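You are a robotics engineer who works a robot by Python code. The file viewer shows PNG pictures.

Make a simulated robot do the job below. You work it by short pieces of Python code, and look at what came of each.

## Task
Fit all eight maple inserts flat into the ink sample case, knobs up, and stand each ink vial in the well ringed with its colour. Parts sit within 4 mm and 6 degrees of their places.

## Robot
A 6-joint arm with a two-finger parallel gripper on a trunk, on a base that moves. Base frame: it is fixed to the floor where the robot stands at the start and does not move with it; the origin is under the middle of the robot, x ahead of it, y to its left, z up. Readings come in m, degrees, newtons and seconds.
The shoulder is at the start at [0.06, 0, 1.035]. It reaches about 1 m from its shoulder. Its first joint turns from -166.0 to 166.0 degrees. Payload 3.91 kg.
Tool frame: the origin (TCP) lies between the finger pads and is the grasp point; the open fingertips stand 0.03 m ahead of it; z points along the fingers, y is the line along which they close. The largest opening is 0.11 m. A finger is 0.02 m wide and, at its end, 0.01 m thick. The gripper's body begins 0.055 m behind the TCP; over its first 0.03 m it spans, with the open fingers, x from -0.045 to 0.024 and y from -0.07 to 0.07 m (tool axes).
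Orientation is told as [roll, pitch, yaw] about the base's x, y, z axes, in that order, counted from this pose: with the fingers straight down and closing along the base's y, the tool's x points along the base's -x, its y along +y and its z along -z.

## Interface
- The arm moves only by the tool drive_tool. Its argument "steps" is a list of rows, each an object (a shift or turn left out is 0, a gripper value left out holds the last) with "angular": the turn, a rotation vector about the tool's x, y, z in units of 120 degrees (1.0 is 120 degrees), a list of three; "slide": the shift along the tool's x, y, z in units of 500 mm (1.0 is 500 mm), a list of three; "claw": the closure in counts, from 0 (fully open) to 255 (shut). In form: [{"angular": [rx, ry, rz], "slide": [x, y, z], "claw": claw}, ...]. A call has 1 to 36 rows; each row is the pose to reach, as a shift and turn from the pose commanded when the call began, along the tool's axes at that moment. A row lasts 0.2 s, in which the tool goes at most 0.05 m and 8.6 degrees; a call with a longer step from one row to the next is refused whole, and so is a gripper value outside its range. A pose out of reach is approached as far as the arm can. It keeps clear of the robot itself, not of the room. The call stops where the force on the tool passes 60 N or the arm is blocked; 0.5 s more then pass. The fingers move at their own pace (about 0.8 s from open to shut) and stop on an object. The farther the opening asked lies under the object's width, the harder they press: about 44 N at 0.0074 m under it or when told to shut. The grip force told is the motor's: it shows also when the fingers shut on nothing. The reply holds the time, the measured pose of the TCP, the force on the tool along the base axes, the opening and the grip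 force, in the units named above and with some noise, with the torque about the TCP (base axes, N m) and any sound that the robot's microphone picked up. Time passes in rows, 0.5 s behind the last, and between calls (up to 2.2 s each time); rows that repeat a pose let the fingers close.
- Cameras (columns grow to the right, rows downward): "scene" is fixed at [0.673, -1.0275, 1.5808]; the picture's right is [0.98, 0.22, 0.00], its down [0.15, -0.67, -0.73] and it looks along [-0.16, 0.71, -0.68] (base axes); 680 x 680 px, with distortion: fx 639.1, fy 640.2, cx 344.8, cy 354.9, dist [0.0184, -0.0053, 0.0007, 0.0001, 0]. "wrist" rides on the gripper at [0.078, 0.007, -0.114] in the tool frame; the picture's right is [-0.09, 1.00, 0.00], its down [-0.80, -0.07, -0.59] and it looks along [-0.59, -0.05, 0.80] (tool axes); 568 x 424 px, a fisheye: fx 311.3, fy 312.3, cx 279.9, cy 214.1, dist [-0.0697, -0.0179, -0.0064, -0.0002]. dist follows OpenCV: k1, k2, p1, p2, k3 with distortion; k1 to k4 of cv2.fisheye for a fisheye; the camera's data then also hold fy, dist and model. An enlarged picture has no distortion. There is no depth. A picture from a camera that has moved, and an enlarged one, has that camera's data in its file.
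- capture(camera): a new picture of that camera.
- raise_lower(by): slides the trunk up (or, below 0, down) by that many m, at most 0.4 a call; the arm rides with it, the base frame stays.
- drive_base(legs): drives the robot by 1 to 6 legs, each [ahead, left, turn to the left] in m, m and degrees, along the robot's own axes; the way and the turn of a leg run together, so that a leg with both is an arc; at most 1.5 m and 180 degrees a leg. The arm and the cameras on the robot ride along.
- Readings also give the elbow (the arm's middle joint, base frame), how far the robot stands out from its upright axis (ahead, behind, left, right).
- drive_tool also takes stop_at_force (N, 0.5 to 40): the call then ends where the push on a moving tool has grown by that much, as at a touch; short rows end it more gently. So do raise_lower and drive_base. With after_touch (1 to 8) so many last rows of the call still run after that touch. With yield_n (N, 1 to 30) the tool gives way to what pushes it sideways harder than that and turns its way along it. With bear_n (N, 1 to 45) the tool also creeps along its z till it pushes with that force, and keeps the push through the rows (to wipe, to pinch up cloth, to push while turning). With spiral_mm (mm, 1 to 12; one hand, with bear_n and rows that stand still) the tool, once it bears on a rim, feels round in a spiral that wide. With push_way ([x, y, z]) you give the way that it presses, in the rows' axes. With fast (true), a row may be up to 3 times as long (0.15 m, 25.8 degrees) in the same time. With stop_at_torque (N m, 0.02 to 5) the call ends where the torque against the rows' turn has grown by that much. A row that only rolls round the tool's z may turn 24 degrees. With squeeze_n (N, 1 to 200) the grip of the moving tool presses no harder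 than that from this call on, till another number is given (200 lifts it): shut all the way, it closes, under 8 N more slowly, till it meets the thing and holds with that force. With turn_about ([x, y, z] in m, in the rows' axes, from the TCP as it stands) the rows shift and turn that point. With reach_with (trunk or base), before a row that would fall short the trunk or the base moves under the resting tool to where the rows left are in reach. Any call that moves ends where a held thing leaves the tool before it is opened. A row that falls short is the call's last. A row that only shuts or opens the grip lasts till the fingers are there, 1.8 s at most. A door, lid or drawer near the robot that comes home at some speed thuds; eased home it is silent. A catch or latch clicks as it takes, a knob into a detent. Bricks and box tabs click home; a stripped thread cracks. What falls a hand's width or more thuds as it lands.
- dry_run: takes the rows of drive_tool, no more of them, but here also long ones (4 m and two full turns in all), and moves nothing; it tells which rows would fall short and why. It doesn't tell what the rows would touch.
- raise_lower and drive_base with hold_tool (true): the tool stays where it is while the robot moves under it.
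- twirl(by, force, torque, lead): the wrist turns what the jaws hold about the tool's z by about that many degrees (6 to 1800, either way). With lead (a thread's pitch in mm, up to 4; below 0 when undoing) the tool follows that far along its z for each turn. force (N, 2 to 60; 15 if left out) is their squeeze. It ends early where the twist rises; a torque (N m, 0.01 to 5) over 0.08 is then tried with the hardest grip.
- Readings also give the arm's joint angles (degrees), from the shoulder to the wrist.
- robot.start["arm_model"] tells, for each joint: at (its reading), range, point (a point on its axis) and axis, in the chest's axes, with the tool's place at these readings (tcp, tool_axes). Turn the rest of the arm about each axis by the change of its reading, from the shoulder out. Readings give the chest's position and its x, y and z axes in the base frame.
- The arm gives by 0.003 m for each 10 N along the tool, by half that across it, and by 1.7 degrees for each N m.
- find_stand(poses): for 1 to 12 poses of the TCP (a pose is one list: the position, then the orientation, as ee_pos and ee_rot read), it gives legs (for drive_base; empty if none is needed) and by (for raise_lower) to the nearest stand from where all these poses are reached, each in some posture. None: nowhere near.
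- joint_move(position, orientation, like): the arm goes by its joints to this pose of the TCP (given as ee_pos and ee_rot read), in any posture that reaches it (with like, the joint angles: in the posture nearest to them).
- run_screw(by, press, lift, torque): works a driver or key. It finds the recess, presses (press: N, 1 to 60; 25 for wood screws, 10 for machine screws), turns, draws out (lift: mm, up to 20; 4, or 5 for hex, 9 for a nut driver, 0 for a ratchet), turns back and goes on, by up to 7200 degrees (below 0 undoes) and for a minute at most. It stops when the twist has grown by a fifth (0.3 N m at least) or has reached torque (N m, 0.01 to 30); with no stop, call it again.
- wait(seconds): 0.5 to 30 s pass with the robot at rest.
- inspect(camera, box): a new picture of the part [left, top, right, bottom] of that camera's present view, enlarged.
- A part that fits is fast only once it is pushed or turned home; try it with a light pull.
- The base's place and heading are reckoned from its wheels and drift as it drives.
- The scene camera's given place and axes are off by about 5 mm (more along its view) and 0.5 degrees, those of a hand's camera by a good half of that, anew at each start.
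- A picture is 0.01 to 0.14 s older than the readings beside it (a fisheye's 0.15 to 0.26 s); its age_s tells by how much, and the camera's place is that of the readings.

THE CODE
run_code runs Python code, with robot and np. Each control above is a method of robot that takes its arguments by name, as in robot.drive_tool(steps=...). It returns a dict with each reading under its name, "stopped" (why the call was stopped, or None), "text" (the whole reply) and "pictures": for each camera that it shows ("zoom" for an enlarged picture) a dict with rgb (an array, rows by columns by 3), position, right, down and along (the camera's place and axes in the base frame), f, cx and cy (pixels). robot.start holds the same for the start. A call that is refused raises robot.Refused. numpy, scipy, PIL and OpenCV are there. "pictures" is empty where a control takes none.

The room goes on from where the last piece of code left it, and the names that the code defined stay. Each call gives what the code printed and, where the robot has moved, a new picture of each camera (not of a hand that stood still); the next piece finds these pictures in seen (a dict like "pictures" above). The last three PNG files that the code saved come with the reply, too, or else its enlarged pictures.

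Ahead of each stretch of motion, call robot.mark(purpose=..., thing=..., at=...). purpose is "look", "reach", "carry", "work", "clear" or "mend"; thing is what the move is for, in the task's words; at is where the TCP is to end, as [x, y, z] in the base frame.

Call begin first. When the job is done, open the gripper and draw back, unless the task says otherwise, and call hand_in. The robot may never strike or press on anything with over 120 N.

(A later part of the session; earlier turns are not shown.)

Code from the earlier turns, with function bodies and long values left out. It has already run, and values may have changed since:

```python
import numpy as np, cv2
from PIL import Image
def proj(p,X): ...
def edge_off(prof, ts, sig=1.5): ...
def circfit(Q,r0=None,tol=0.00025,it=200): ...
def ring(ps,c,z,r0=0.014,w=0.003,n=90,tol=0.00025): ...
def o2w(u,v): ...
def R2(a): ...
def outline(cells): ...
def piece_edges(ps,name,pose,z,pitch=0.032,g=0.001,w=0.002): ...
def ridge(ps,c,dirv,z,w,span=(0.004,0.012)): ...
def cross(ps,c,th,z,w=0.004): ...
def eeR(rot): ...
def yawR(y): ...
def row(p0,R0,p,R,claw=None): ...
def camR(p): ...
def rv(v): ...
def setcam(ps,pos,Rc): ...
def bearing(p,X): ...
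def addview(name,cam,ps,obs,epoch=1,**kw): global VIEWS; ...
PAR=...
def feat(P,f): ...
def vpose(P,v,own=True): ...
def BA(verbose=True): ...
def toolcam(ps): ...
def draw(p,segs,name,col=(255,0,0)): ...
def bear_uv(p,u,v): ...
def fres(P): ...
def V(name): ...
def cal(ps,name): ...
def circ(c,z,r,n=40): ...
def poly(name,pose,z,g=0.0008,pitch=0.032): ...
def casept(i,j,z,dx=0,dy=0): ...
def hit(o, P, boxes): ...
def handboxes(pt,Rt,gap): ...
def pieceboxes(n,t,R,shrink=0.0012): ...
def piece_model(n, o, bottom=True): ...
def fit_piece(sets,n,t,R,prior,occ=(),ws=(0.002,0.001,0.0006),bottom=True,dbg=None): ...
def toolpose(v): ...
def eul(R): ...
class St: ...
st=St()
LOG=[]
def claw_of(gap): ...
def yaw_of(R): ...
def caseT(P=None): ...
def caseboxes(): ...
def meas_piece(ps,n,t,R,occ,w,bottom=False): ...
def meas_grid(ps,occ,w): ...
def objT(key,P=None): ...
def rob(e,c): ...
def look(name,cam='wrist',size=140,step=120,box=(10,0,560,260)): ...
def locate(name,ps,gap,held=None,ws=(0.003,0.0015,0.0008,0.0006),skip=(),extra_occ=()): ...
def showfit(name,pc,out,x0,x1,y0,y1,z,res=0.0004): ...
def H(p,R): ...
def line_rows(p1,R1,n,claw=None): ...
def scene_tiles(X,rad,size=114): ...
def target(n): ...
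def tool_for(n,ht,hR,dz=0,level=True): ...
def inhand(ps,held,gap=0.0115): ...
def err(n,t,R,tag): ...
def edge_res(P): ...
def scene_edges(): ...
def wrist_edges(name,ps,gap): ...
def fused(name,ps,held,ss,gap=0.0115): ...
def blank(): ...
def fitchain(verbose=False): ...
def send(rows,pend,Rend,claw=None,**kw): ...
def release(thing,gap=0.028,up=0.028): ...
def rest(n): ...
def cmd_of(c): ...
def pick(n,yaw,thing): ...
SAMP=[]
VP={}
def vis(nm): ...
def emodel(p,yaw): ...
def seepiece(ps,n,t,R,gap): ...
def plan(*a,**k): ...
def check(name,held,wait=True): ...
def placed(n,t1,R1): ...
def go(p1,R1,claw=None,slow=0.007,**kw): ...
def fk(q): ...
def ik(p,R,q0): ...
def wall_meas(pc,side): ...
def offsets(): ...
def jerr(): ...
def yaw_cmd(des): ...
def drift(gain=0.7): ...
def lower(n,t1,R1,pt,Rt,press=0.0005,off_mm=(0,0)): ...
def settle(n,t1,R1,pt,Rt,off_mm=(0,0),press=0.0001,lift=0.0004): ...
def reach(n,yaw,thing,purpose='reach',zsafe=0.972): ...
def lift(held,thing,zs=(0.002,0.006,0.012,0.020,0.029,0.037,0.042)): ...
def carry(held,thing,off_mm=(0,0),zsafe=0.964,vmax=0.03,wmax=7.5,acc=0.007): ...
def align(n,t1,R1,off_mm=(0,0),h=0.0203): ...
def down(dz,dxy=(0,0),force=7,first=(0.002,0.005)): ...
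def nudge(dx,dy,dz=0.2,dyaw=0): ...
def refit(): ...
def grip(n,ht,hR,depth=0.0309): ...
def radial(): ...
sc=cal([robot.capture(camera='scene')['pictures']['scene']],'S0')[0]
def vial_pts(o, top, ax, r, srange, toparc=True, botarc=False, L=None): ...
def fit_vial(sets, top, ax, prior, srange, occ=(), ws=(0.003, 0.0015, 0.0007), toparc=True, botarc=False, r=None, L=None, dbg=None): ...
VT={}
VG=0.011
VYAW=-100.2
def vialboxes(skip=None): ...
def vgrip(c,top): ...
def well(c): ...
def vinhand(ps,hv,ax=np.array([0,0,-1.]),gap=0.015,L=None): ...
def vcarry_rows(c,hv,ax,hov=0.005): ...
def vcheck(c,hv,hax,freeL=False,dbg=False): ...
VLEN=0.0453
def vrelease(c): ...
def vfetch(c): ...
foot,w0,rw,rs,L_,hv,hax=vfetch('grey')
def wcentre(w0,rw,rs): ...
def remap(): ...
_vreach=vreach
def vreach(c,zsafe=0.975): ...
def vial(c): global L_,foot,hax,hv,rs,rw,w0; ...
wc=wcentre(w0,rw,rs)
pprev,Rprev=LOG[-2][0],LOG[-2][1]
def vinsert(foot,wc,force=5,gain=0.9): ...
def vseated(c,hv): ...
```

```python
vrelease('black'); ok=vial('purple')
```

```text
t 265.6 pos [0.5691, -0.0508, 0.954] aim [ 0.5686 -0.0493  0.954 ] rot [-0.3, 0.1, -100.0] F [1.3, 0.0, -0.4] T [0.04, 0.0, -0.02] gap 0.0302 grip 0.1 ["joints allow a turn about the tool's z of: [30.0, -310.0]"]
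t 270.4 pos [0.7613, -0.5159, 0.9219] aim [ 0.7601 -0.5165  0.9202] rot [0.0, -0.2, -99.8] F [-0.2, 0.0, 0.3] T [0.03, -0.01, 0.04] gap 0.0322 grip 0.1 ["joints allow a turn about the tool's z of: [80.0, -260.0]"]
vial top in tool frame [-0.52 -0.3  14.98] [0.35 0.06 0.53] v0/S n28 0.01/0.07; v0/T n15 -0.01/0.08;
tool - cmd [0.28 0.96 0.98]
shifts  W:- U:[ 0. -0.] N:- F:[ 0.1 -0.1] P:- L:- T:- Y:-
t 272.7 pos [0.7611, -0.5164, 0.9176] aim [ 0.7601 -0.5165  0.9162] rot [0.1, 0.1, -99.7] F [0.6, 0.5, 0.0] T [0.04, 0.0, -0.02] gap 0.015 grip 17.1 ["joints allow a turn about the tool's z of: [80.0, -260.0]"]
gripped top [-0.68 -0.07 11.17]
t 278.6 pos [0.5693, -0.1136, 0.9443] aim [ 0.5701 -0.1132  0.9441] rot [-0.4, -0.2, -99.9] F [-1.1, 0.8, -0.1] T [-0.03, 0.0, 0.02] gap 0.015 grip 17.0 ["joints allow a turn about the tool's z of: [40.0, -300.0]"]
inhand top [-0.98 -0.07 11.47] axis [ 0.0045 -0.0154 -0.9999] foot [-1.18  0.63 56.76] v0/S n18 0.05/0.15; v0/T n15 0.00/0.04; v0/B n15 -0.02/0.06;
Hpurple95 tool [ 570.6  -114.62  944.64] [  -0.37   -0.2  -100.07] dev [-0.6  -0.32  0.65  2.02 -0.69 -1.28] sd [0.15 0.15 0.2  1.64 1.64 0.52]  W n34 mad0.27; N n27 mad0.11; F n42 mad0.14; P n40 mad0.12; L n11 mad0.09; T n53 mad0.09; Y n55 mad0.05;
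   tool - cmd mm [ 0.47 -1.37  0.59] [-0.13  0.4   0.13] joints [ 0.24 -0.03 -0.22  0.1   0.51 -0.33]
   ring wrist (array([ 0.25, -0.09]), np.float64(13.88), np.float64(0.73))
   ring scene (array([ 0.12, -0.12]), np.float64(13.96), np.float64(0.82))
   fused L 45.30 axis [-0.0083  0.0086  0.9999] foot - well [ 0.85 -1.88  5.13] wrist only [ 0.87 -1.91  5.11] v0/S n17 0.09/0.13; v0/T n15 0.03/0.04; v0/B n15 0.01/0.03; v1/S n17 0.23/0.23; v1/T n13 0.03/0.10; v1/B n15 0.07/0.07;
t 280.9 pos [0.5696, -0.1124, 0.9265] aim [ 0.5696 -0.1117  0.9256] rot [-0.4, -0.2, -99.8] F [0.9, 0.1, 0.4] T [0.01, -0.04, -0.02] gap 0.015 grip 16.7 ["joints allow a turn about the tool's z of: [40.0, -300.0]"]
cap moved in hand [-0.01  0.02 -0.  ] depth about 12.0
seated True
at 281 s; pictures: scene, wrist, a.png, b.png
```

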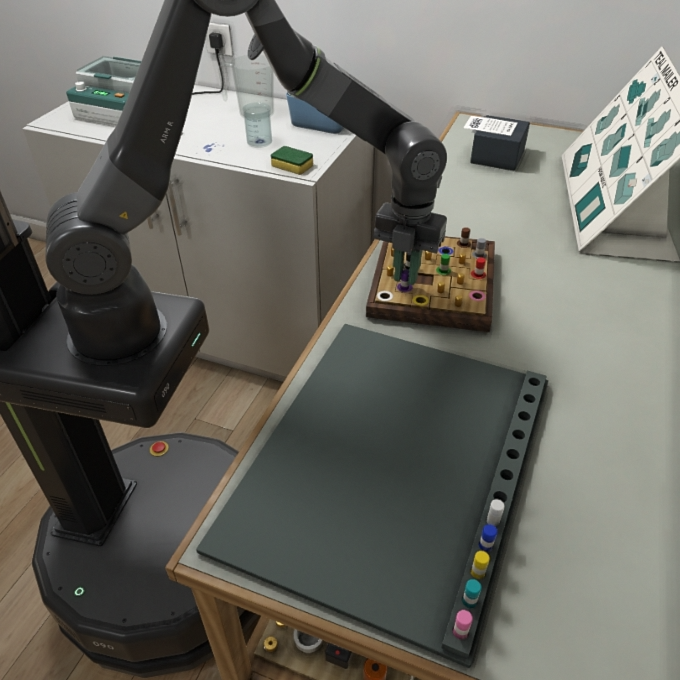

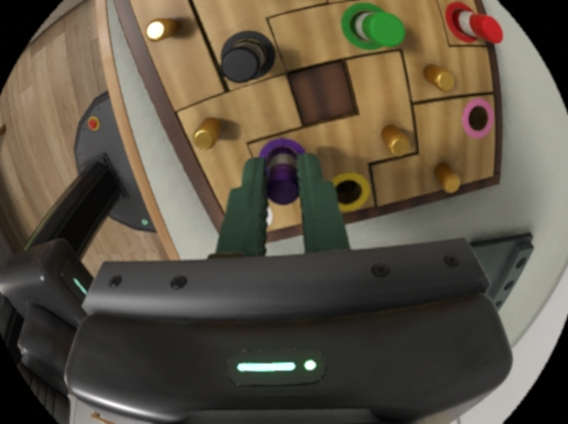

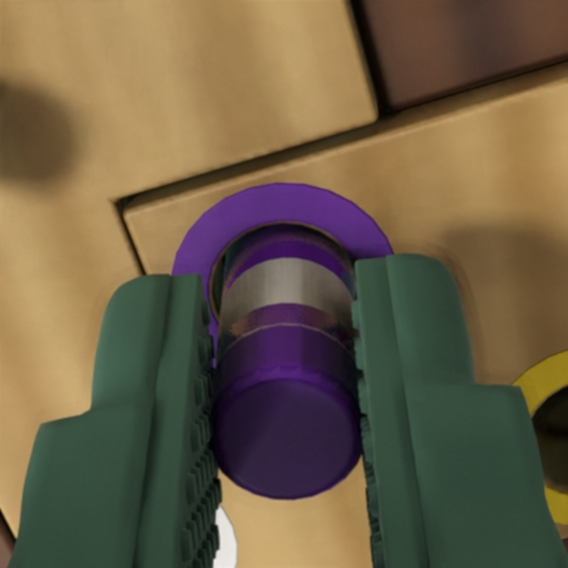

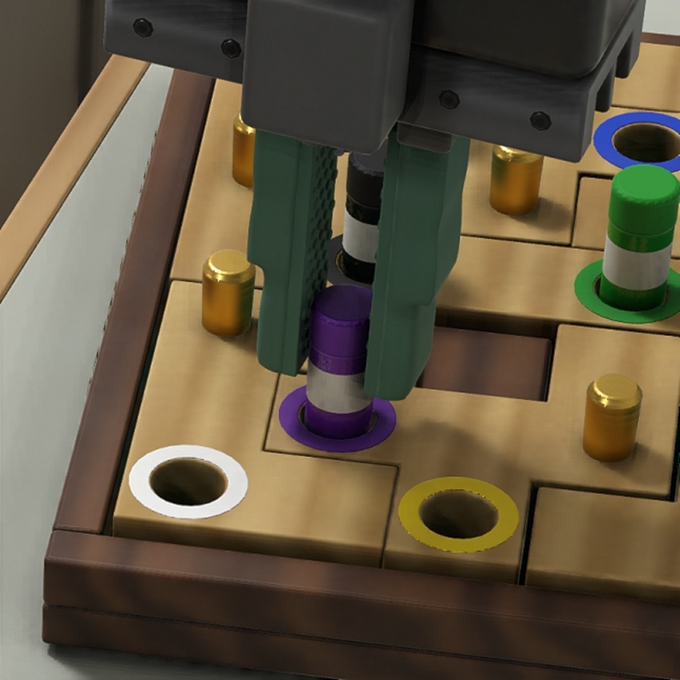

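```python
vreach=_vreach
vrelease('purple'); remap(); ok=vial('white')
```

```text
t 282.7 pos [0.5703, -0.1133, 0.9539] aim [ 0.5696 -0.1117  0.9536] rot [0.2, 0.1, -99.9] F [-0.8, 0.3, 0.2] T [-0.04, -0.01, -0.02] gap 0.03 grip 0.1 ["joints allow a turn about the tool's z of: [40.0, -300.0]"]
shifts  W:[-0.2  0.1] U:[-0.  0.] N:[ 0.1 -0. ] F:[ 0.2 -0.2] P:- L:[0.2 0. ] T:[0.2 0.1] Y:-
t 287.2 pos [0.7536, -0.5554, 0.9214] aim [ 0.7531 -0.5542  0.9204] rot [0.0, -0.1, -100.4] F [-0.7, 0.3, -0.7] T [0.02, 0.0, -0.03] gap 0.0321 grip 0.0 ["joints allow a turn about the tool's z of: [80.0, -250.0]"]
vial top in tool frame [ 0.08 -0.92 15.23] [0.35 0.06 0.53] v0/S n28 0.02/0.06; v0/T n15 0.00/0.04;
tool - cmd [1.2  0.69 1.06]
t 289.6 pos [0.753, -0.5537, 0.9161] aim [ 0.7522 -0.5541  0.9161] rot [0.1, 0.3, -100.5] F [0.0, -0.4, 1.2] T [0.03, 0.03, 0.02] gap 0.0155 grip 16.8 ["joints allow a turn about the tool's z of: [80.0, -250.0]"]
gripped top [-1.15 -0.   11.08]
t 295.5 pos [0.5404, -0.1448, 0.9443] aim [ 0.54   -0.1455  0.9437] rot [-0.3, -0.1, -100.4] F [-0.5, 0.8, -0.6] T [-0.03, 0.01, -0.01] gap 0.015 grip 16.9 ["joints allow a turn about the tool's z of: [40.0, -300.0]"]
inhand top [-0.71  0.03 12.36] axis [ 0.0018  0.0004 -1.    ] foot [-0.79  0.01 57.66] v0/S n18 0.12/0.12; v0/T n15 0.02/0.08; v0/B n15 -0.01/0.02;
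Hwhite100 tool [ 540.35 -144.97  944.74] [  -0.25   -0.34 -100.55] dev [ 1.3  -1.35 -0.3  -1.53 -2.54 -1.34] sd [0.13 0.21 0.28 2.22 1.67 0.65]  W n25 mad0.11; U n14 mad0.14; N n26 mad0.09; F n68 mad0.09; P n40 mad0.11; T n29 mad0.07; Y n24 mad0.07;
   tool - cmd mm [0.37 0.54 1.07] [-0.29  0.3  -0.35] joints [ 0.1   0.04 -0.45  0.2   0.67  0.1 ]
   ring wrist (array([ 0.13, -0.22]), np.float64(13.89), np.float64(0.72))
   ring scene (array([ 0.04, -0.01]), np.float64(13.87), np.float64(0.77))
   fused L 45.30 axis [0.0084 0.0043 1.    ] foot - well [-0.1   0.87  4.24] wrist only [-0.04  0.86  4.31] v0/S n18 0.12/0.12; v0/T n15 0.05/0.10; v0/B n15 0.01/0.02; v1/S n17 0.05/0.05; v1/T n12 0.03/0.04; v1/B n15 0.14/0.14;
t 297.8 pos [0.5405, -0.1455, 0.9254] aim [ 0.5401 -0.1464  0.9261] rot [-0.3, -0.1, -100.4] F [0.4, 0.5, -0.3] T [-0.02, 0.0, 0.01] gap 0.015 grip 17.2 ["joints allow a turn about the tool's z of: [40.0, -300.0]"]
cap moved in hand [ 0.02 -0.12 -0.02] depth about 14.0
seated True
at 298 s; pictures: scene, wrist, a.png, b.png
```

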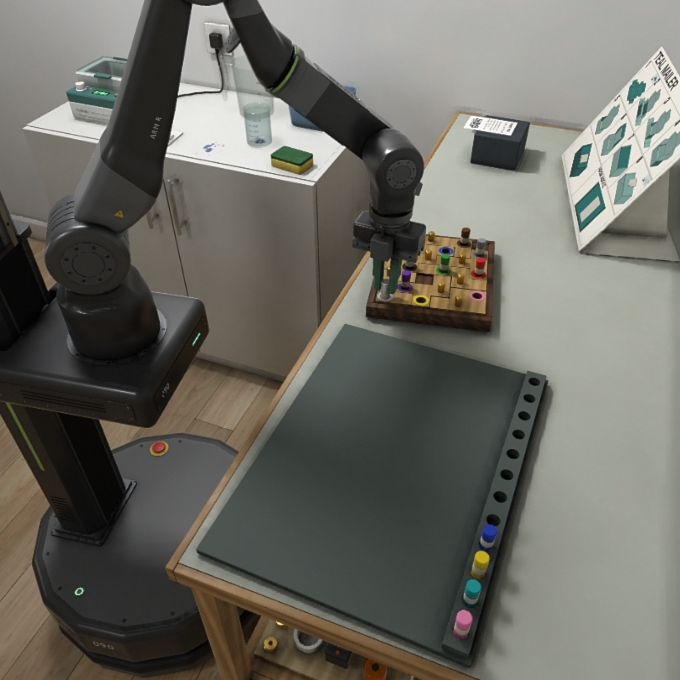

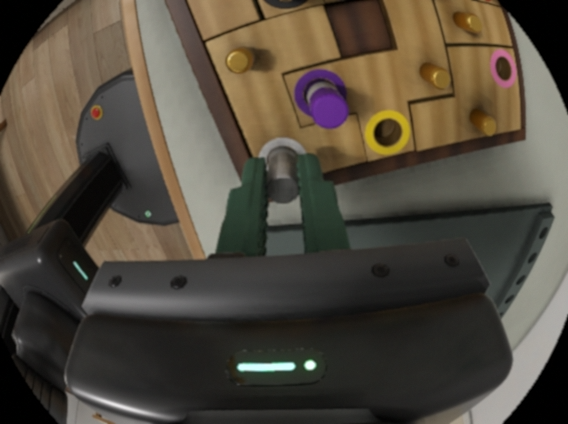

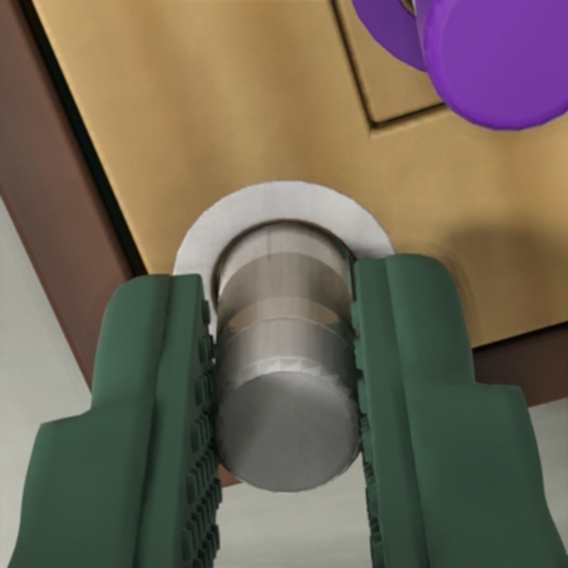

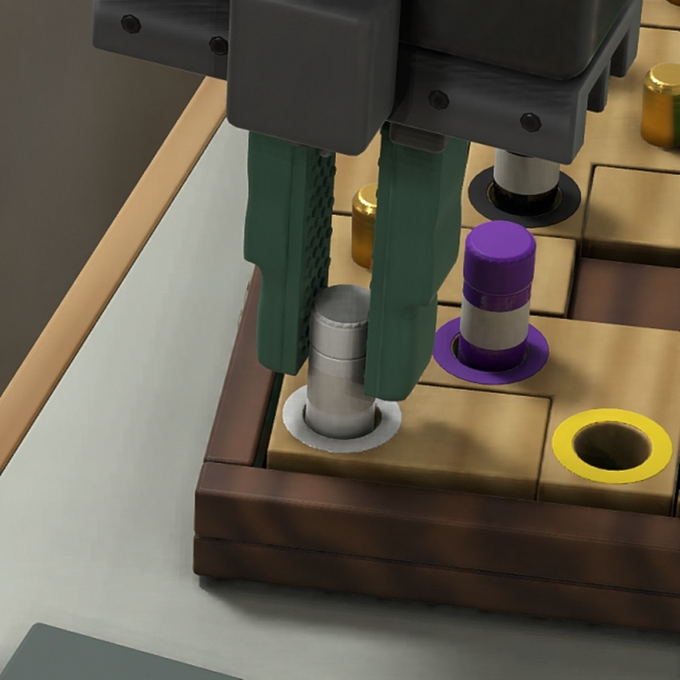

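```python
vrelease('white'); remap(); ok=vial('blue')
```

```text
t 299.6 pos [0.5418, -0.1454, 0.9547] aim [ 0.5401 -0.1464  0.9541] rot [0.1, 0.0, -100.3] F [-0.3, -0.7, 0.1] T [-0.02, 0.0, 0.03] gap 0.0304 grip 0.1 ["joints allow a turn about the tool's z of: [40.0, -300.0]"]
shifts  W:[-0. -0.] U:[ 0.6 -0.4] N:[-0. -0.] F:[0.3 0.1] P:- L:[ 0. -0.] T:[ 0.  -0.1] Y:-
t 304.2 pos [0.7459, -0.5925, 0.921] aim [ 0.7456 -0.5917  0.9206] rot [-0.2, -0.3, -100.3] F [-0.1, 0.6, -0.4] T [0.02, 0.0, 0.01] gap 0.0322 grip 0.1 ["joints allow a turn about the tool's z of: [90.0, -250.0]"]
vial top in tool frame [ 1.38  1.16 14.72] [0.33 0.05 0.51] v0/S n28 -0.01/0.05; v0/T n15 -0.02/0.08;
tool - cmd [-0.37  0.03  0.35]
t 306.3 pos [0.747, -0.5923, 0.9164] aim [ 0.7467 -0.5919  0.9168] rot [-0.1, 0.1, -100.4] F [-0.4, 0.5, -0.6] T [0.02, 0.0, -0.01] gap 0.0152 grip 17.1 ["joints allow a turn about the tool's z of: [90.0, -250.0]"]
gripped top [ 1.16 -0.01 11.14]
t 313.2 pos [0.6277, 0.0165, 0.9436] aim [0.6281 0.0162 0.944 ] rot [0.0, 0.0, -100.4] F [1.4, -0.5, 0.4] T [-0.02, -0.01, 0.0] gap 0.0153 grip 16.4 ["joints allow a turn about the tool's z of: [30.0, -310.0]"]
inhand top [ 1.    0.03 11.4 ] axis [ 0.0022  0.0015 -1.    ] foot [ 0.89 -0.04 56.7 ] v0/S n18 0.05/0.20; v0/T n15 0.02/0.05; v0/B n15 -0.02/0.06;
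Hblue105 tool [627.55  15.33 945.27] [  -0.16   -0.4  -100.5 ] dev [ 1.87 -1.63  0.94 -1.88 -0.   -0.4 ] sd [0.19 0.21 0.16 3.42 2.54 0.92]  W n16 mad0.06; N n9 mad0.06; L n28 mad0.05; T n52 mad0.03; Y n64 mad0.07;
   tool - cmd mm [-0.5  -0.85  1.27] [-0.36  0.23 -0.3 ] joints [ 0.13 -0.18  0.04  0.11  0.19  0.08]
   ring wrist (array([ 0.01, -0.09]), np.float64(13.92), np.float64(0.76))
   ring scene (array([ 0.03, -0.03]), np.float64(13.94), np.float64(0.69))
   fused L 45.30 axis [0.0049 0.0047 1.    ] foot - well [-1.23 -0.51  5.47] wrist only [-1.22 -0.42  5.8 ] v0/S n18 0.03/0.18; v0/T n15 0.03/0.05; v0/B n15 -0.03/0.05; v1/S n17 0.28/0.28; v1/T n13 0.00/0.02; v1/B n15 0.05/0.11;
t 315.6 pos [0.6308, 0.0175, 0.9256] aim [0.6291 0.0166 0.9252] rot [0.0, 0.0, -100.4] F [-0.6, 0.2, 0.6] T [0.01, -0.03, 0.0] gap 0.0153 grip 16.7 ["joints allow a turn about the tool's z of: [30.0, -310.0]"]
cap moved in hand [ 0.02 -0.04 -0.05] depth about 12.8
seated True
at 316 s; pictures: scene, wrist, a.png, b.png
```

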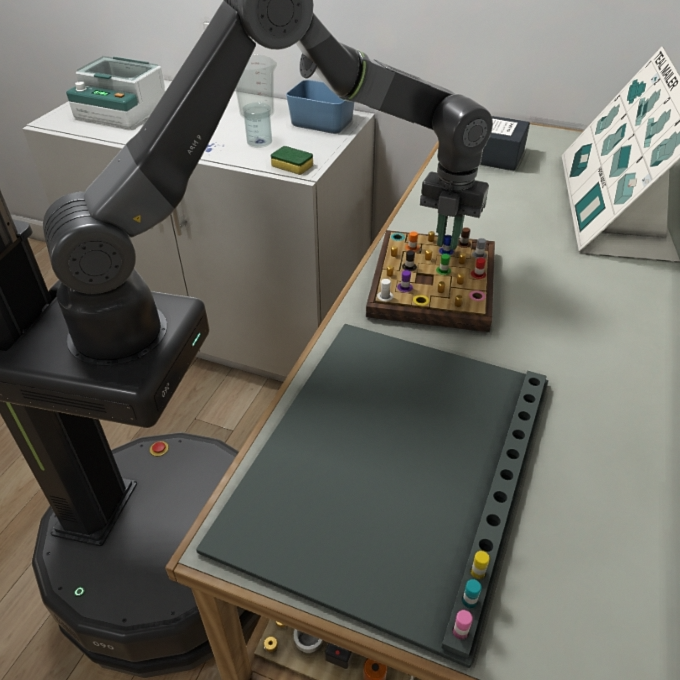

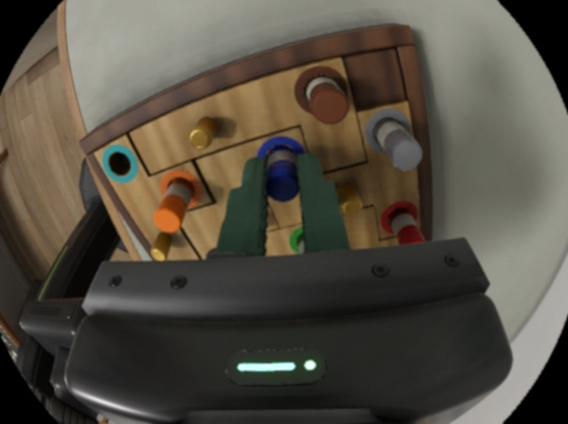

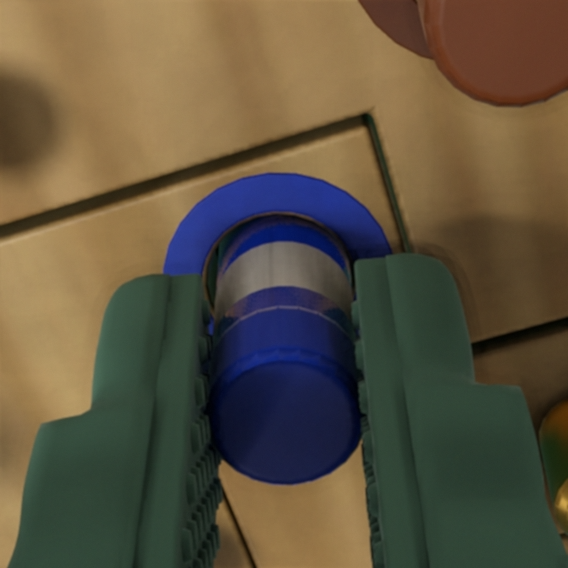

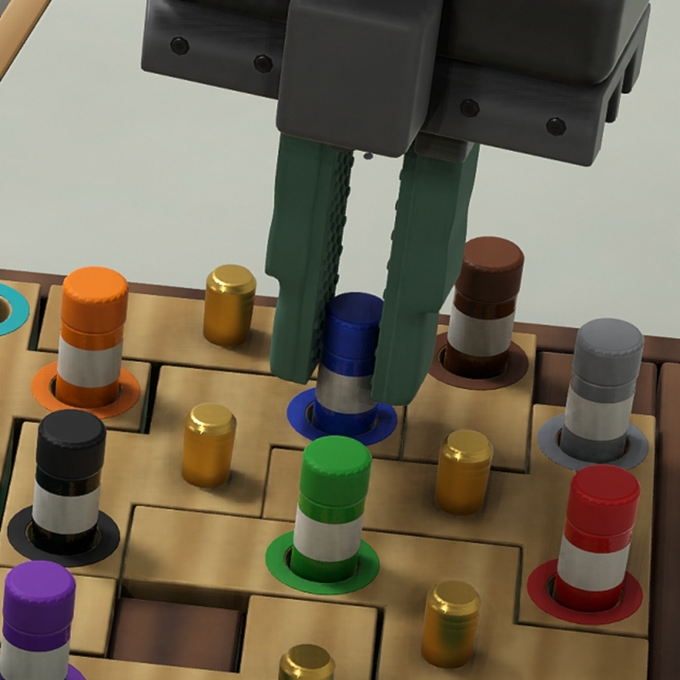

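```python
vrelease('blue'); remap(); ok=vial('yellow')
```

```text
t 317.2 pos [0.629, 0.0164, 0.954] aim [0.6291 0.0166 0.9532] rot [-0.1, 0.0, -100.4] F [1.1, 0.9, -0.5] T [0.03, 0.0, 0.01] gap 0.0298 grip 0.0 ["joints allow a turn about the tool's z of: [30.0, -310.0]"]
shifts  W:[ 0.9 -0.6] U:[-0.  0.] N:[0. 0.] F:[0. 0.] P:- L:[-0.  0.] T:[0.  0.1] Y:[0.  0.1]
t 322.6 pos [0.7397, -0.629, 0.9228] aim [ 0.7392 -0.6288  0.921 ] rot [-0.2, -0.2, -100.3] F [1.2, 0.0, 0.0] T [0.01, 0.0, 0.01] gap 0.0323 grip 0.0 ["joints allow a turn about the tool's z of: [90.0, -250.0]"]
vial top in tool frame [ 0.33  0.19 15.62] [0.35 0.05 0.53] v0/S n28 0.07/0.08; v0/T n15 0.01/0.03;
tool - cmd [0.48 0.7  0.81]
t 325.0 pos [0.7399, -0.6287, 0.9178] aim [ 0.7392 -0.6288  0.9164] rot [0.0, -0.2, -100.3] F [-0.7, -0.3, 1.2] T [0.01, 0.0, 0.02] gap 0.0153 grip 16.9 ["joints allow a turn about the tool's z of: [90.0, -250.0]"]
gripped top [-0.87  0.05 11.18]
t 331.1 pos [0.6037, -0.1422, 0.9445] aim [ 0.6038 -0.1438  0.9438] rot [0.0, 0.1, -100.1] F [0.3, -0.4, -0.8] T [0.03, -0.02, -0.01] gap 0.0155 grip 16.8 ["joints allow a turn about the tool's z of: [40.0, -290.0]"]
inhand top [-1.02  0.02 11.66] axis [ 0.0034 -0.0029 -1.    ] foot [-1.17  0.15 56.96] v0/S n18 0.10/0.13; v0/T n15 -0.01/0.06; v0/B n15 0.00/0.02;
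Hyellow110 tool [ 603.73 -144.09  945.45] [  -0.05    0.04 -100.44] dev [-0.43 -1.06 -0.85  1.6  -1.4  -0.44] sd [0.15 0.14 0.19 1.67 1.7  0.49]  W n35 mad0.08; U n25 mad0.06; N n25 mad0.16; F n41 mad0.14; P n40 mad0.16; T n39 mad0.10; Y n53 mad0.09;
   tool - cmd mm [-0.1  -0.32  1.64] [ 0.05  0.04 -0.24] joints [ 0.14 -0.2  -0.14  0.1   0.29  0.07]
   ring wrist (array([-0.06,  0.07]), np.float64(13.82), np.float64(0.72))
   ring scene (array([-0.13,  0.22]), np.float64(13.85), np.float64(0.76))
   fused L 45.30 axis [-0.0011  0.0052  1.    ] foot - well [-0.02 -0.2   6.17] wrist only [-0.05 -0.39  5.72] v0/S n18 0.11/0.16; v0/T n15 0.02/0.06; v0/B n15 0.01/0.01; v1/S n17 0.34/0.34; v1/T n13 0.00/0.10; v1/B n15 0.06/0.09;
t 333.3 pos [0.6033, -0.1432, 0.9248] aim [ 0.6038 -0.1435  0.9243] rot [0.0, 0.0, -100.1] F [-0.3, -0.1, 0.4] T [-0.01, 0.01, 0.0] gap 0.0155 grip 17.5 ["joints allow a turn about the tool's z of: [40.0, -290.0]"]
cap moved in hand [ 0.01 -0.07 -0.02] depth about 13.9
seated True
at 333 s; pictures: scene, wrist, a.png, b.png
```

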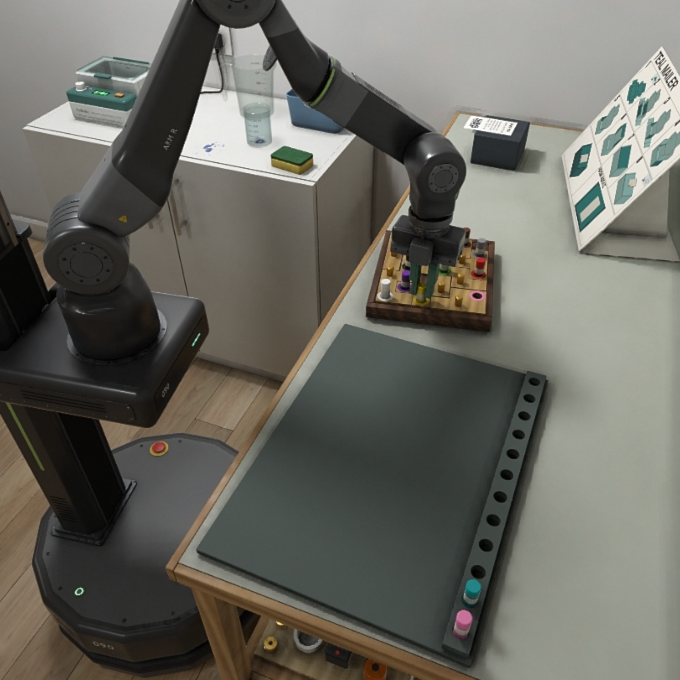

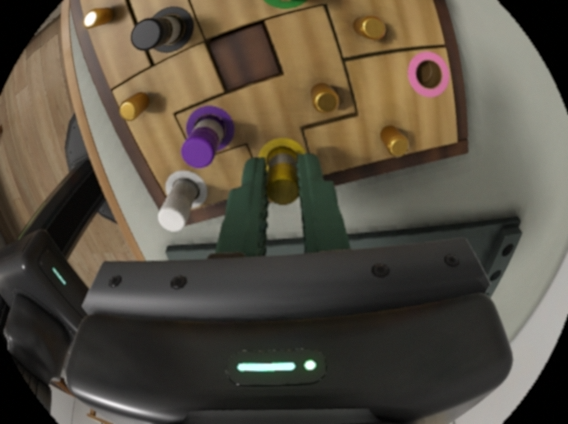

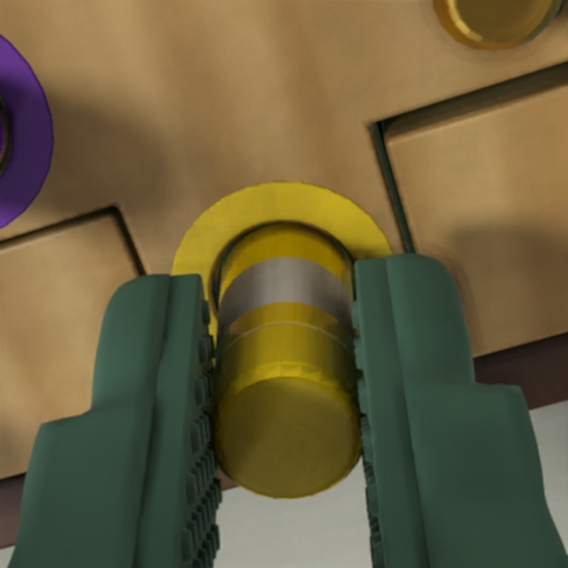

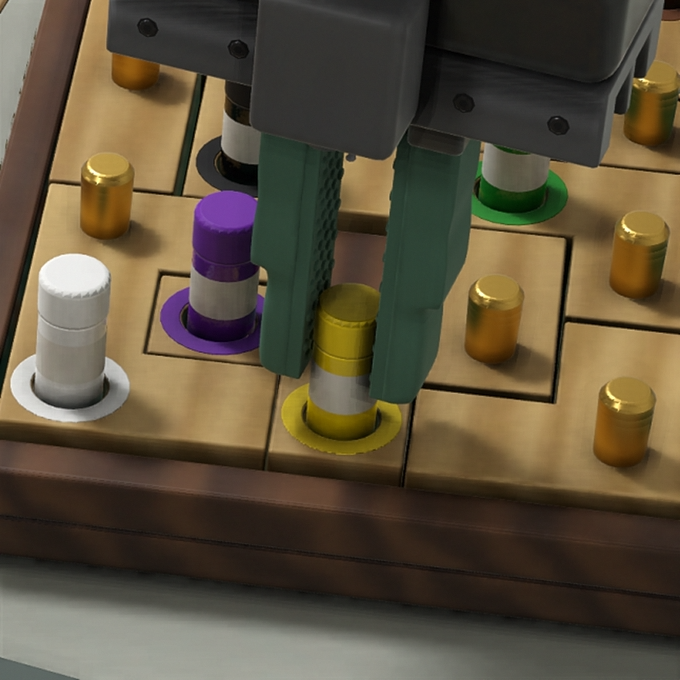

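```python
p0=st.p.copy(); st.p=VT['teal']+[0,0,VG+0.028]
try:
    p1,R1=vcarry_rows('teal',np.array([0,0,0.011]),np.array([0,0,-1.])); n=len(plan(p1+[0,0,0.007],R1,zsafe=0.981,up=0.003,down=0.015,vmax=0.036,acc=0.009))+7
finally: st.p=p0
print('rows',n); assert n<=36
vrelease('yellow'); remap(); ok=vial('teal')
```

```text
rows 32
t 334.8 pos [0.6024, -0.143, 0.9523] aim [ 0.6038 -0.1435  0.9523] rot [0.0, 0.0, -100.1] F [-0.2, 0.1, 0.9] T [-0.03, 0.0, 0.04] gap 0.0301 grip 0.0 ["joints allow a turn about the tool's z of: [40.0, -290.0]"]
shifts  W:[0.1 0.1] U:[-0. -0.] N:- F:[ 0.2 -0. ] P:- L:[-0.2  0.1] T:[-0.   0.1] Y:-
t 339.7 pos [0.734, -0.6638, 0.9222] aim [ 0.7325 -0.666   0.921 ] rot [-0.3, -0.1, -100.1] F [0.6, 0.8, 0.8] T [-0.02, 0.0, 0.03] gap 0.0323 grip 0.1 ["joints allow a turn about the tool's z of: [90.0, -240.0]"]
vial top in tool frame [-1.59  1.22 15.23] [0.35 0.05 0.52] v0/S n28 0.03/0.08; v0/T n15 -0.01/0.04;
tool - cmd [-0.1   2.84  0.42]
t 341.8 pos [0.7316, -0.6654, 0.917] aim [ 0.7334 -0.6678  0.9168] rot [-0.2, -0.1, -100.1] F [0.1, 0.2, 1.2] T [0.05, 0.0, 0.02] gap 0.0153 grip 16.8 ["joints allow a turn about the tool's z of: [90.0, -240.0]"]
gripped top [ 1.22  0.07 11.24]
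t 348.7 pos [0.5291, 0.0455, 0.9438] aim [0.5297 0.0432 0.944 ] rot [-0.1, -0.2, -100.0] F [0.3, 0.4, -0.1] T [0.02, -0.05, 0.01] gap 0.0152 grip 16.2 ["joints allow a turn about the tool's z of: [20.0, -320.0]"]
inhand top [ 0.83 -0.   12.14] axis [ 0.0047 -0.0016 -1.    ] foot [ 0.62  0.07 57.44] v0/S n18 0.10/0.12; v0/T n15 0.00/0.06; v0/B n15 -0.01/0.03;
Hteal115 tool [526.61  48.23 944.23] [   0.03   -0.47 -100.37] dev [-1.41  2.78 -0.07 -5.12 -2.91 -2.58] sd [0.26 0.33 0.59 3.11 3.24 1.67]  W n23 mad0.19; N n10 mad0.17; L n13 mad0.18; T n23 mad0.20; Y n25 mad0.26;
   tool - cmd mm [-3.04  5.01  0.21] [-0.46  0.06 -0.17] joints [ 0.14  0.07 -0.44  0.12  0.42 -0.05]
   ring wrist (array([-0.36, -1.68]), np.float64(14.22), np.float64(0.33))
   ring scene (array([0.08, 0.03]), np.float64(13.95), np.float64(0.82))
   fused L 45.30 axis [-0.0027 -0.0001  1.    ] foot - well [-4.34  4.15  2.29] wrist only [-4.19  4.78  4.02] v0/S n18 0.04/0.10; v0/T n15 0.00/0.06; v0/B n15 -0.00/0.02; v1/S n2 -0.05/0.05; v1/T n14 0.14/0.33; v1/B n10 -0.05/0.26;
Traceback (most recent call last):
  File "code91", line 7, in <module>
    vrelease('yellow'); remap(); ok=vial('teal')
                                    ~~~~^^^^^^^^
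  File "code83", line 24, in vial
    assert np.linalg.norm((foot-wc)[:2])<0.0025 and abs(hax[2])>0.999
           ^^^^^^^^^^^^^^^^^^^^^^^^^^^^^^^^^^^^^^^^^^^^^^^^^^^^^^^^^^
AssertionError
at 349 s; pictures: scene, wrist, a.png, b.png
```

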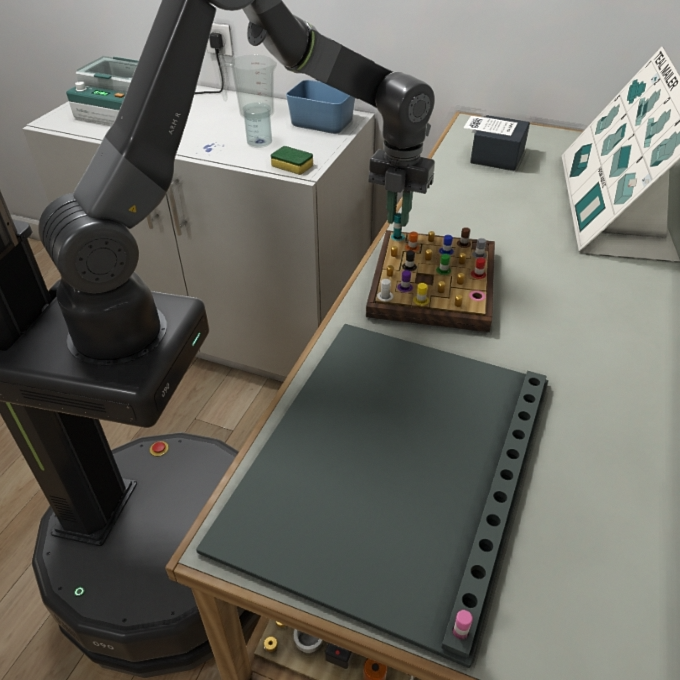

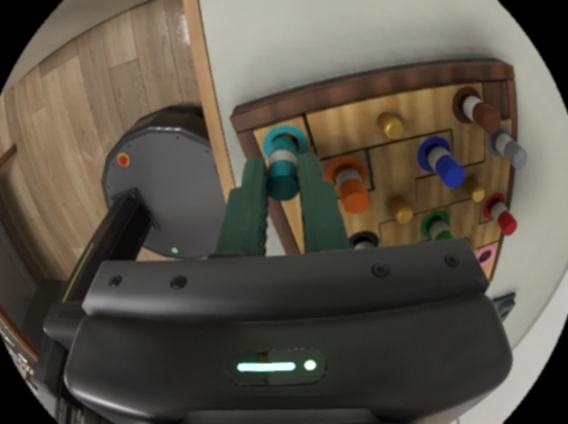

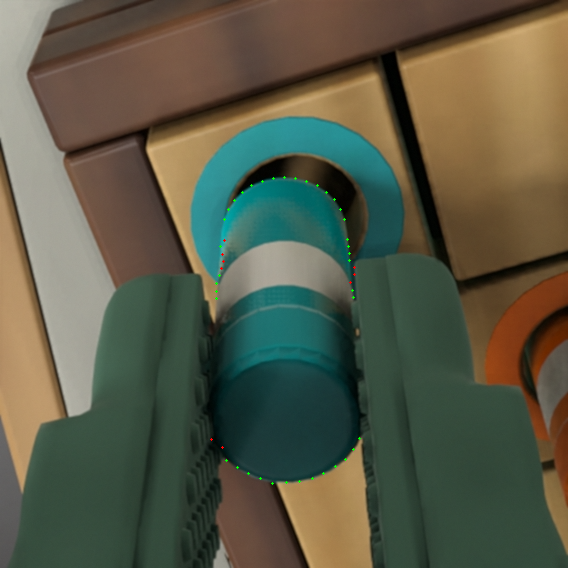

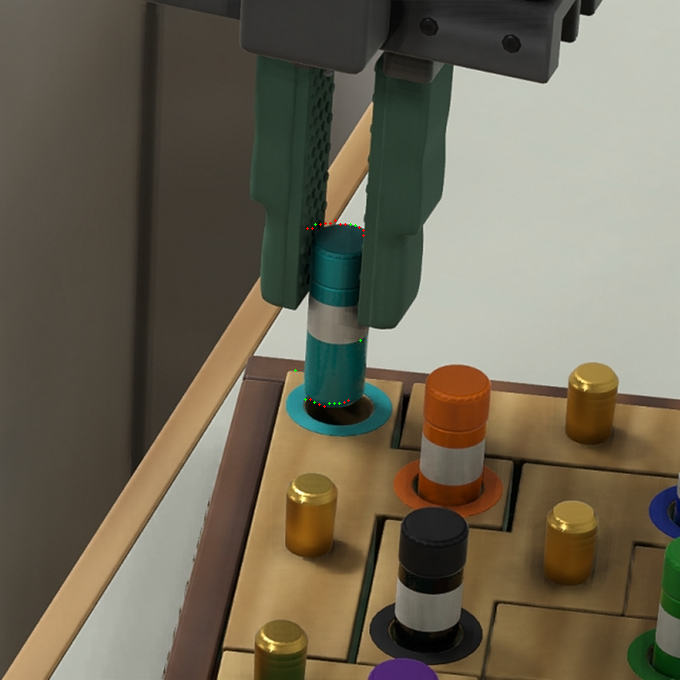

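```python
SAMP.pop()
def vcheck(c,hv,hax,freeL=False,dbg=False,wait=True):
    if wait: robot.wait(seconds=0.5)
    nm='H%s%d'%(c,len(LOG)); gap=st.last['finger_gap']
    ps=look(nm,box=(20,0,540,260),size=150,step=125); zp=robot.inspect(camera='wrist',box=[225,105,340,220])['pictures']['zoom']; ps.append(zp)
    hv,hax=vinhand([zp],hv,hax); w0=well(c)
    v=addview(nm,'wrist',ps,[]); PAR[('v',nm)]=np.zeros(6); pt,Rt=toolpose(v)
    PAR[('v',nm)][:3]=st.p+emodel(st.p,VYAW)-pt
    best=None
    for d in [(0,0),(2,0),(-2,0),(0,2),(0,-2)]:
        g=ring(cal([zp],nm),w0[:2]+np.array(d)*1e-3,w0[2],0.0139,w=0.002,n=180,tol=0.0002)
        if g is not None and (best is None or g[2]>best[2]): best=g
    st.bias=PAR[('v',nm)].copy(); st.bias[:3]+=w0-best[0]
    vb=[(st.p+st.R@(hv-hax*0.022),np.eye(3),[0.011,0.011,0.026])]
    try: pc,pt,Rt=locate(nm,ps,gap,None,ws=(0.0012,0.0012,0.0012,0.001,0.0006),extra_occ=vialboxes()+vb)
    finally: del st.bias
    SAMP.append((st.cid,H(st.p,st.R),nm)); VP.pop(nm,None); print('   tool - cmd mm',((pt-st.p)*1e3).round(2),eul(Rt@st.R.T).round(2),'joints',jerr().round(2))
    uv=proj(sc,w0+[0,0,0.02])[0]; ss=cal([robot.inspect(camera='scene',box=[int(uv[0]-45),int(uv[1]-45),int(uv[0]+45),int(uv[1]+45)])['pictures']['zoom']],'S0')
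    rw=ring(pc,w0,w0[2],0.0139,w=0.0015,n=180,tol=0.0002); rs=ring(ss,w0,w0[2],0.0139,w=0.0015,n=180,tol=0.0002)
    for tag,g in(('wrist',rw),('scene',rs)): print('   ring',tag,None if g is None else (((g[0]-w0)[:2]*1e3).round(2),round(g[1]*1e3,2),round(g[2],2)))
    top,a,r_,L_,sd,info=fit_vial([pc[-1:],ss],pt+Rt@hv,Rt@hax,[.002,.002,.002,.02,.02,1e-4,1e-5,1e-5],np.linspace(0.026,0.042,9),[],ws=(0.002,0.001,0.0006),r=0.00808,botarc=True,dbg=[(pc[-1],0,'a'),(ss[0],1,'b')] if dbg else None)
    foot=top-a*L_; print('   fused axis',a.round(4),'foot - well',((foot-w0)*1e3).round(2),'wrist only',((pt+Rt@(hv-hax*VLEN)-w0)*1e3).round(2),info)
    return foot,w0,rw,rs,L_,hv,hax
foot,w0,rw,rs,L_,hv,hax=vcheck('teal',hv,hax,dbg=True,wait=False)
```

```text
inhand top [ 0.41 -0.03 12.73] axis [ 0.0002 -0.0018 -1.    ] foot [ 0.4   0.05 58.03] v0/S n18 0.08/0.11; v0/T n15 -0.01/0.06; v0/B n15 -0.00/0.03;
Hteal115 tool [529.44  44.05 944.92] [  -0.09   -0.43 -100.36] dev [ 1.41 -1.4   0.62 -4.17 -1.03 -2.39] sd [0.19 0.21 0.39 2.32 2.38 1.08]  W n34 mad0.04; N n23 mad0.04; L n25 mad0.08; T n40 mad0.06; Y n36 mad0.08;
   tool - cmd mm [-0.22  0.83  0.89] [-0.41  0.16 -0.16] joints [ 0.14  0.07 -0.44  0.12  0.42 -0.05]
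   ring wrist (array([0.14, 0.07]), np.float64(13.88), np.float64(0.76))
   ring scene (array([0.08, 0.04]), np.float64(13.94), np.float64(0.81))
   fused axis [0.0004 0.006  1.    ] foot - well [-1.54  0.41  4.  ] wrist only [-1.53  0.44  4.12] v0/S n18 0.07/0.10; v0/T n15 0.01/0.06; v0/B n15 0.01/0.02; v1/S n18 0.23/0.23; v1/T n13 0.01/0.05; v1/B n15 0.09/0.10;
at 349 s; pictures: a.png, b.png
```

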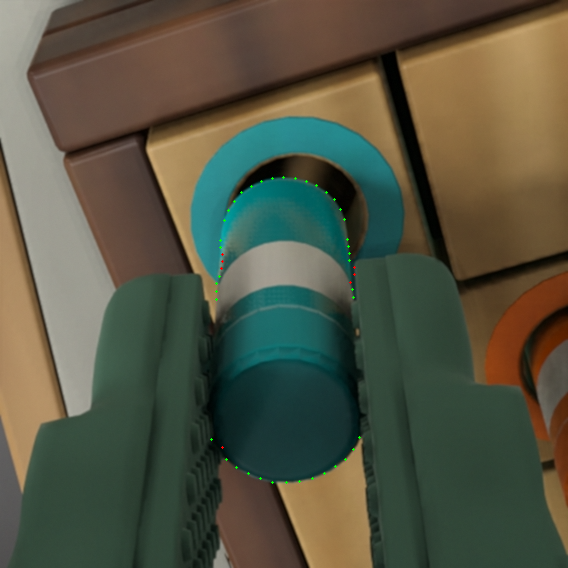

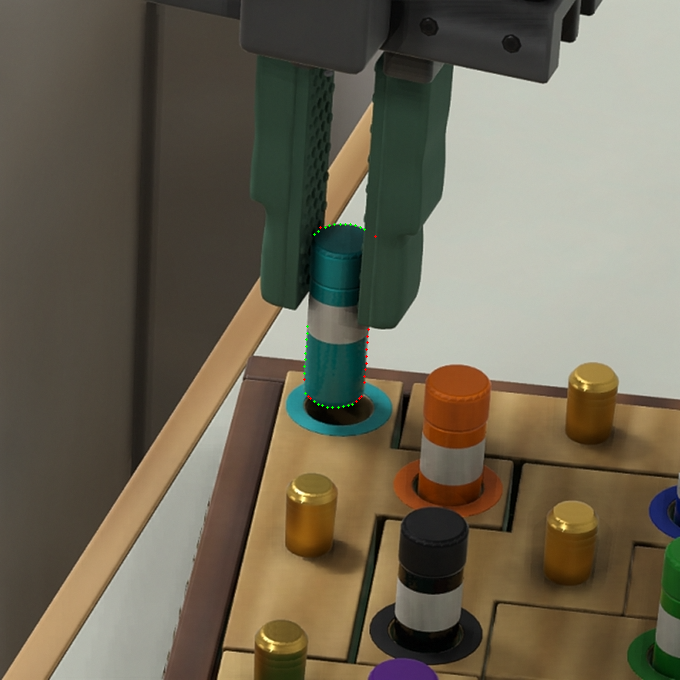

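```python
r=vinsert(foot,wcentre(w0,rw,rs),gain=0.85); ok=vseated('teal',hv); print(ok)
```

```text
t 351.8 pos [0.5298, 0.0427, 0.9272] aim [0.5311 0.0429 0.9267] rot [-0.1, -0.2, -100.0] F [0.0, 0.2, -0.2] T [0.03, 0.01, 0.03] gap 0.0152 grip 16.7 ["joints allow a turn about the tool's z of: [20.0, -320.0]"]
cap moved in hand [0.01 0.03 0.  ] depth about 12.6
True
at 352 s; pictures: scene, wrist, a.png, b.png
```

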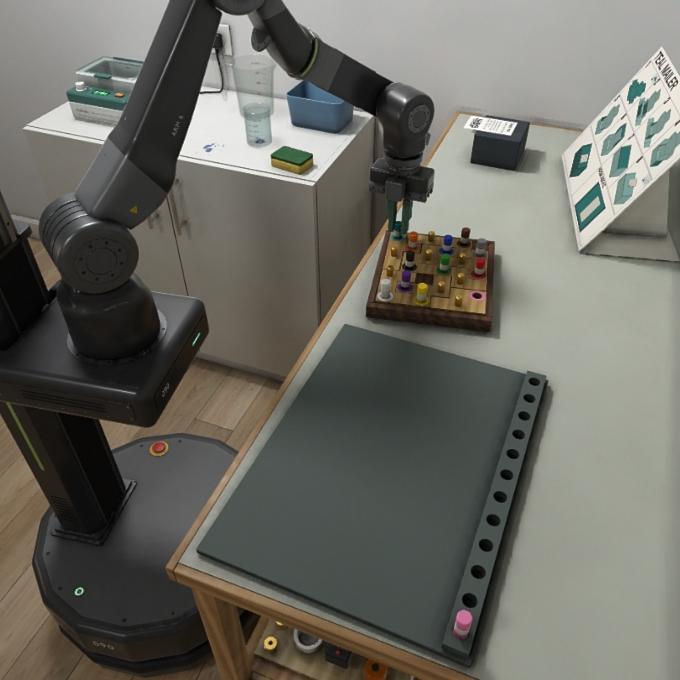

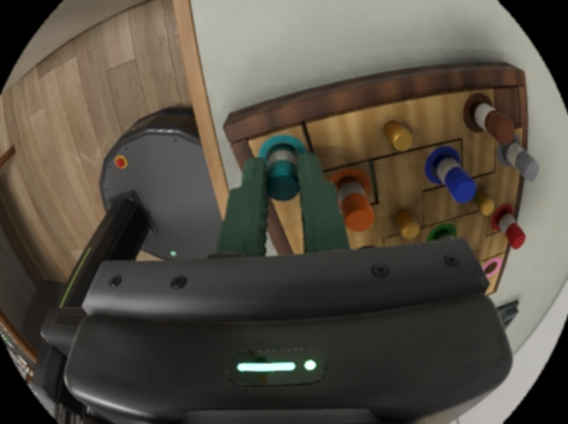

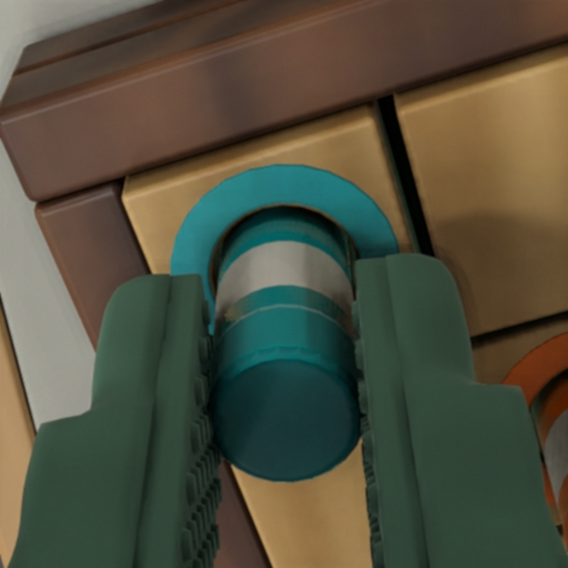

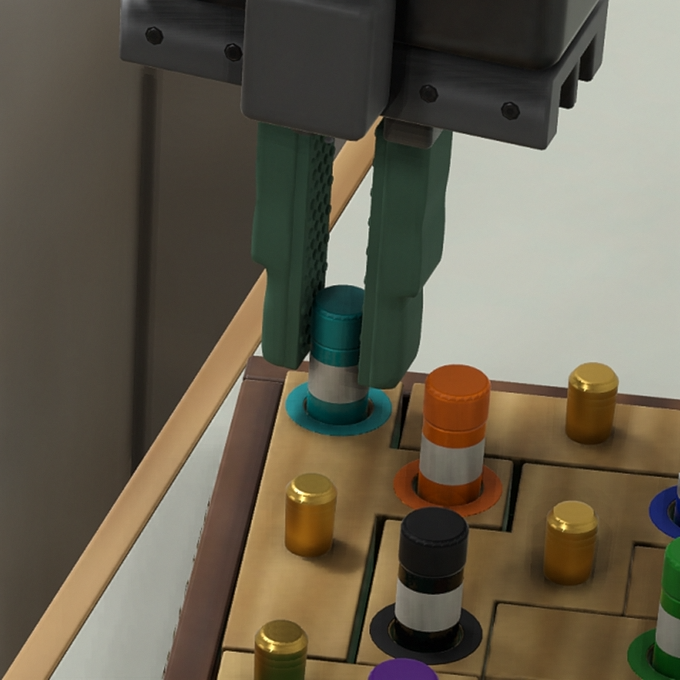

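```python
def wcentre(w0,rw,rs):
    g=[(x[0],w) for x,w in((rw,2),(rs,1)) if x is not None and x[2]>0.5 and abs(x[1]-0.0139)<0.0003 and np.linalg.norm(x[0]-w0)<0.0025]
    return np.average([a for a,_ in g],axis=0,weights=[w for _,w in g]) if g else w0
vrelease('teal'); remap(); ss=rest('P'); ok=vial('pink')
```

```text
t 353.3 pos [0.5286, 0.0439, 0.9541] aim [0.5311 0.0429 0.9547] rot [-0.1, -0.2, -100.0] F [-0.7, 1.1, 0.3] T [0.01, -0.03, 0.03] gap 0.0301 grip 0.1 ["joints allow a turn about the tool's z of: [20.0, -320.0]"]
shifts  W:[-0. -0.] U:[ 0. -0.] N:[-0. -0.] F:[0. 0.] P:- L:[ 0.1 -0.1] T:[ 0.  -0.2] Y:[-0.  -0.9]
rest error in case axes mm [ 0.77  0.36 -0.  ] rot [-0.01  0.    0.34]
    [0.06 0.1  0.05 0.5  0.49 2.03] v0/R n40 med0.09 mad0.12; v0/T n54 med-0.03 mad0.07;
t 359.2 pos [0.7274, -0.7041, 0.9222] aim [ 0.7261 -0.7045  0.9211] rot [0.0, -0.1, -99.9] F [0.3, 1.1, 0.5] T [0.0, 0.01, -0.01] gap 0.0322 grip 0.0 ["joints allow a turn about the tool's z of: [100.0, -240.0]"]
vial top in tool frame [ 0.9  -0.53 15.41] [0.35 0.06 0.54] v0/S n28 0.06/0.09; v0/T n15 -0.02/0.08;
tool - cmd [0.87 1.17 0.56]
t 361.2 pos [0.7278, -0.704, 0.9177] aim [ 0.7261 -0.7045  0.9166] rot [-0.2, -0.1, -99.9] F [-0.6, -0.4, 0.0] T [0.01, 0.03, -0.03] gap 0.015 grip 16.4 ["joints allow a turn about the tool's z of: [100.0, -240.0]"]
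gripped top [ 1.72 -0.01 11.21]
t 368.0 pos [0.6981, -0.1117, 0.944] aim [ 0.6981 -0.1111  0.944 ] rot [-0.2, -0.2, -100.0] F [-0.2, -0.2, 0.4] T [0.0, -0.01, -0.02] gap 0.015 grip 16.5 ["joints allow a turn about the tool's z of: [40.0, -290.0]"]
inhand top [ 1.62  0.09 12.71] axis [ 0.0071  0.0016 -1.    ] foot [ 1.3   0.02 58.01] v0/S n18 0.10/0.10; v0/T n15 0.02/0.04; v0/B n15 -0.01/0.01;
Hpink120 tool [ 698.74 -112.68  944.55] [  -0.4    -0.2  -100.28] dev [-0.51 -2.08  1.04  1.11  4.39 -1.37] sd [0.14 0.14 0.25 1.44 1.94 0.62]  W n55 mad0.09; U n14 mad0.11; N n29 mad0.06; F n51 mad0.13; P n16 mad0.32; L n25 mad0.04; T n46 mad0.08; Y n41 mad0.14;
   tool - cmd mm [ 0.65 -1.58  0.6 ] [-0.12  0.42 -0.08] joints [ 0.25 -0.05 -0.12 -0.    0.33 -0.14]
   ring wrist (array([ 0.06, -0.32]), np.float64(13.82), np.float64(0.79))
   ring scene (array([-0.04, -0.14]), np.float64(13.82), np.float64(0.78))
   fused axis [0.008  0.0058 1.    ] foot - well [ 0.5  -1.63  3.65] wrist only [ 0.55 -1.63  3.77] v0/S n18 0.08/0.08; v0/T n15 0.04/0.10; v0/B n15 0.01/0.04; v1/S n18 0.20/0.20; v1/T n14 0.06/0.12; v1/B n15 0.14/0.14;
t 370.4 pos [0.6974, -0.1097, 0.9271] aim [ 0.6977 -0.1099  0.927 ] rot [-0.2, -0.2, -100.0] F [0.3, -0.2, -0.3] T [0.02, -0.02, 0.0] gap 0.015 grip 16.7 ["joints allow a turn about the tool's z of: [40.0, -290.0]"]
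cap moved in hand [ 0.   -0.04 -0.06] depth about 12.6
seated True
at 370 s; pictures: scene, wrist, a.png, b.png
```

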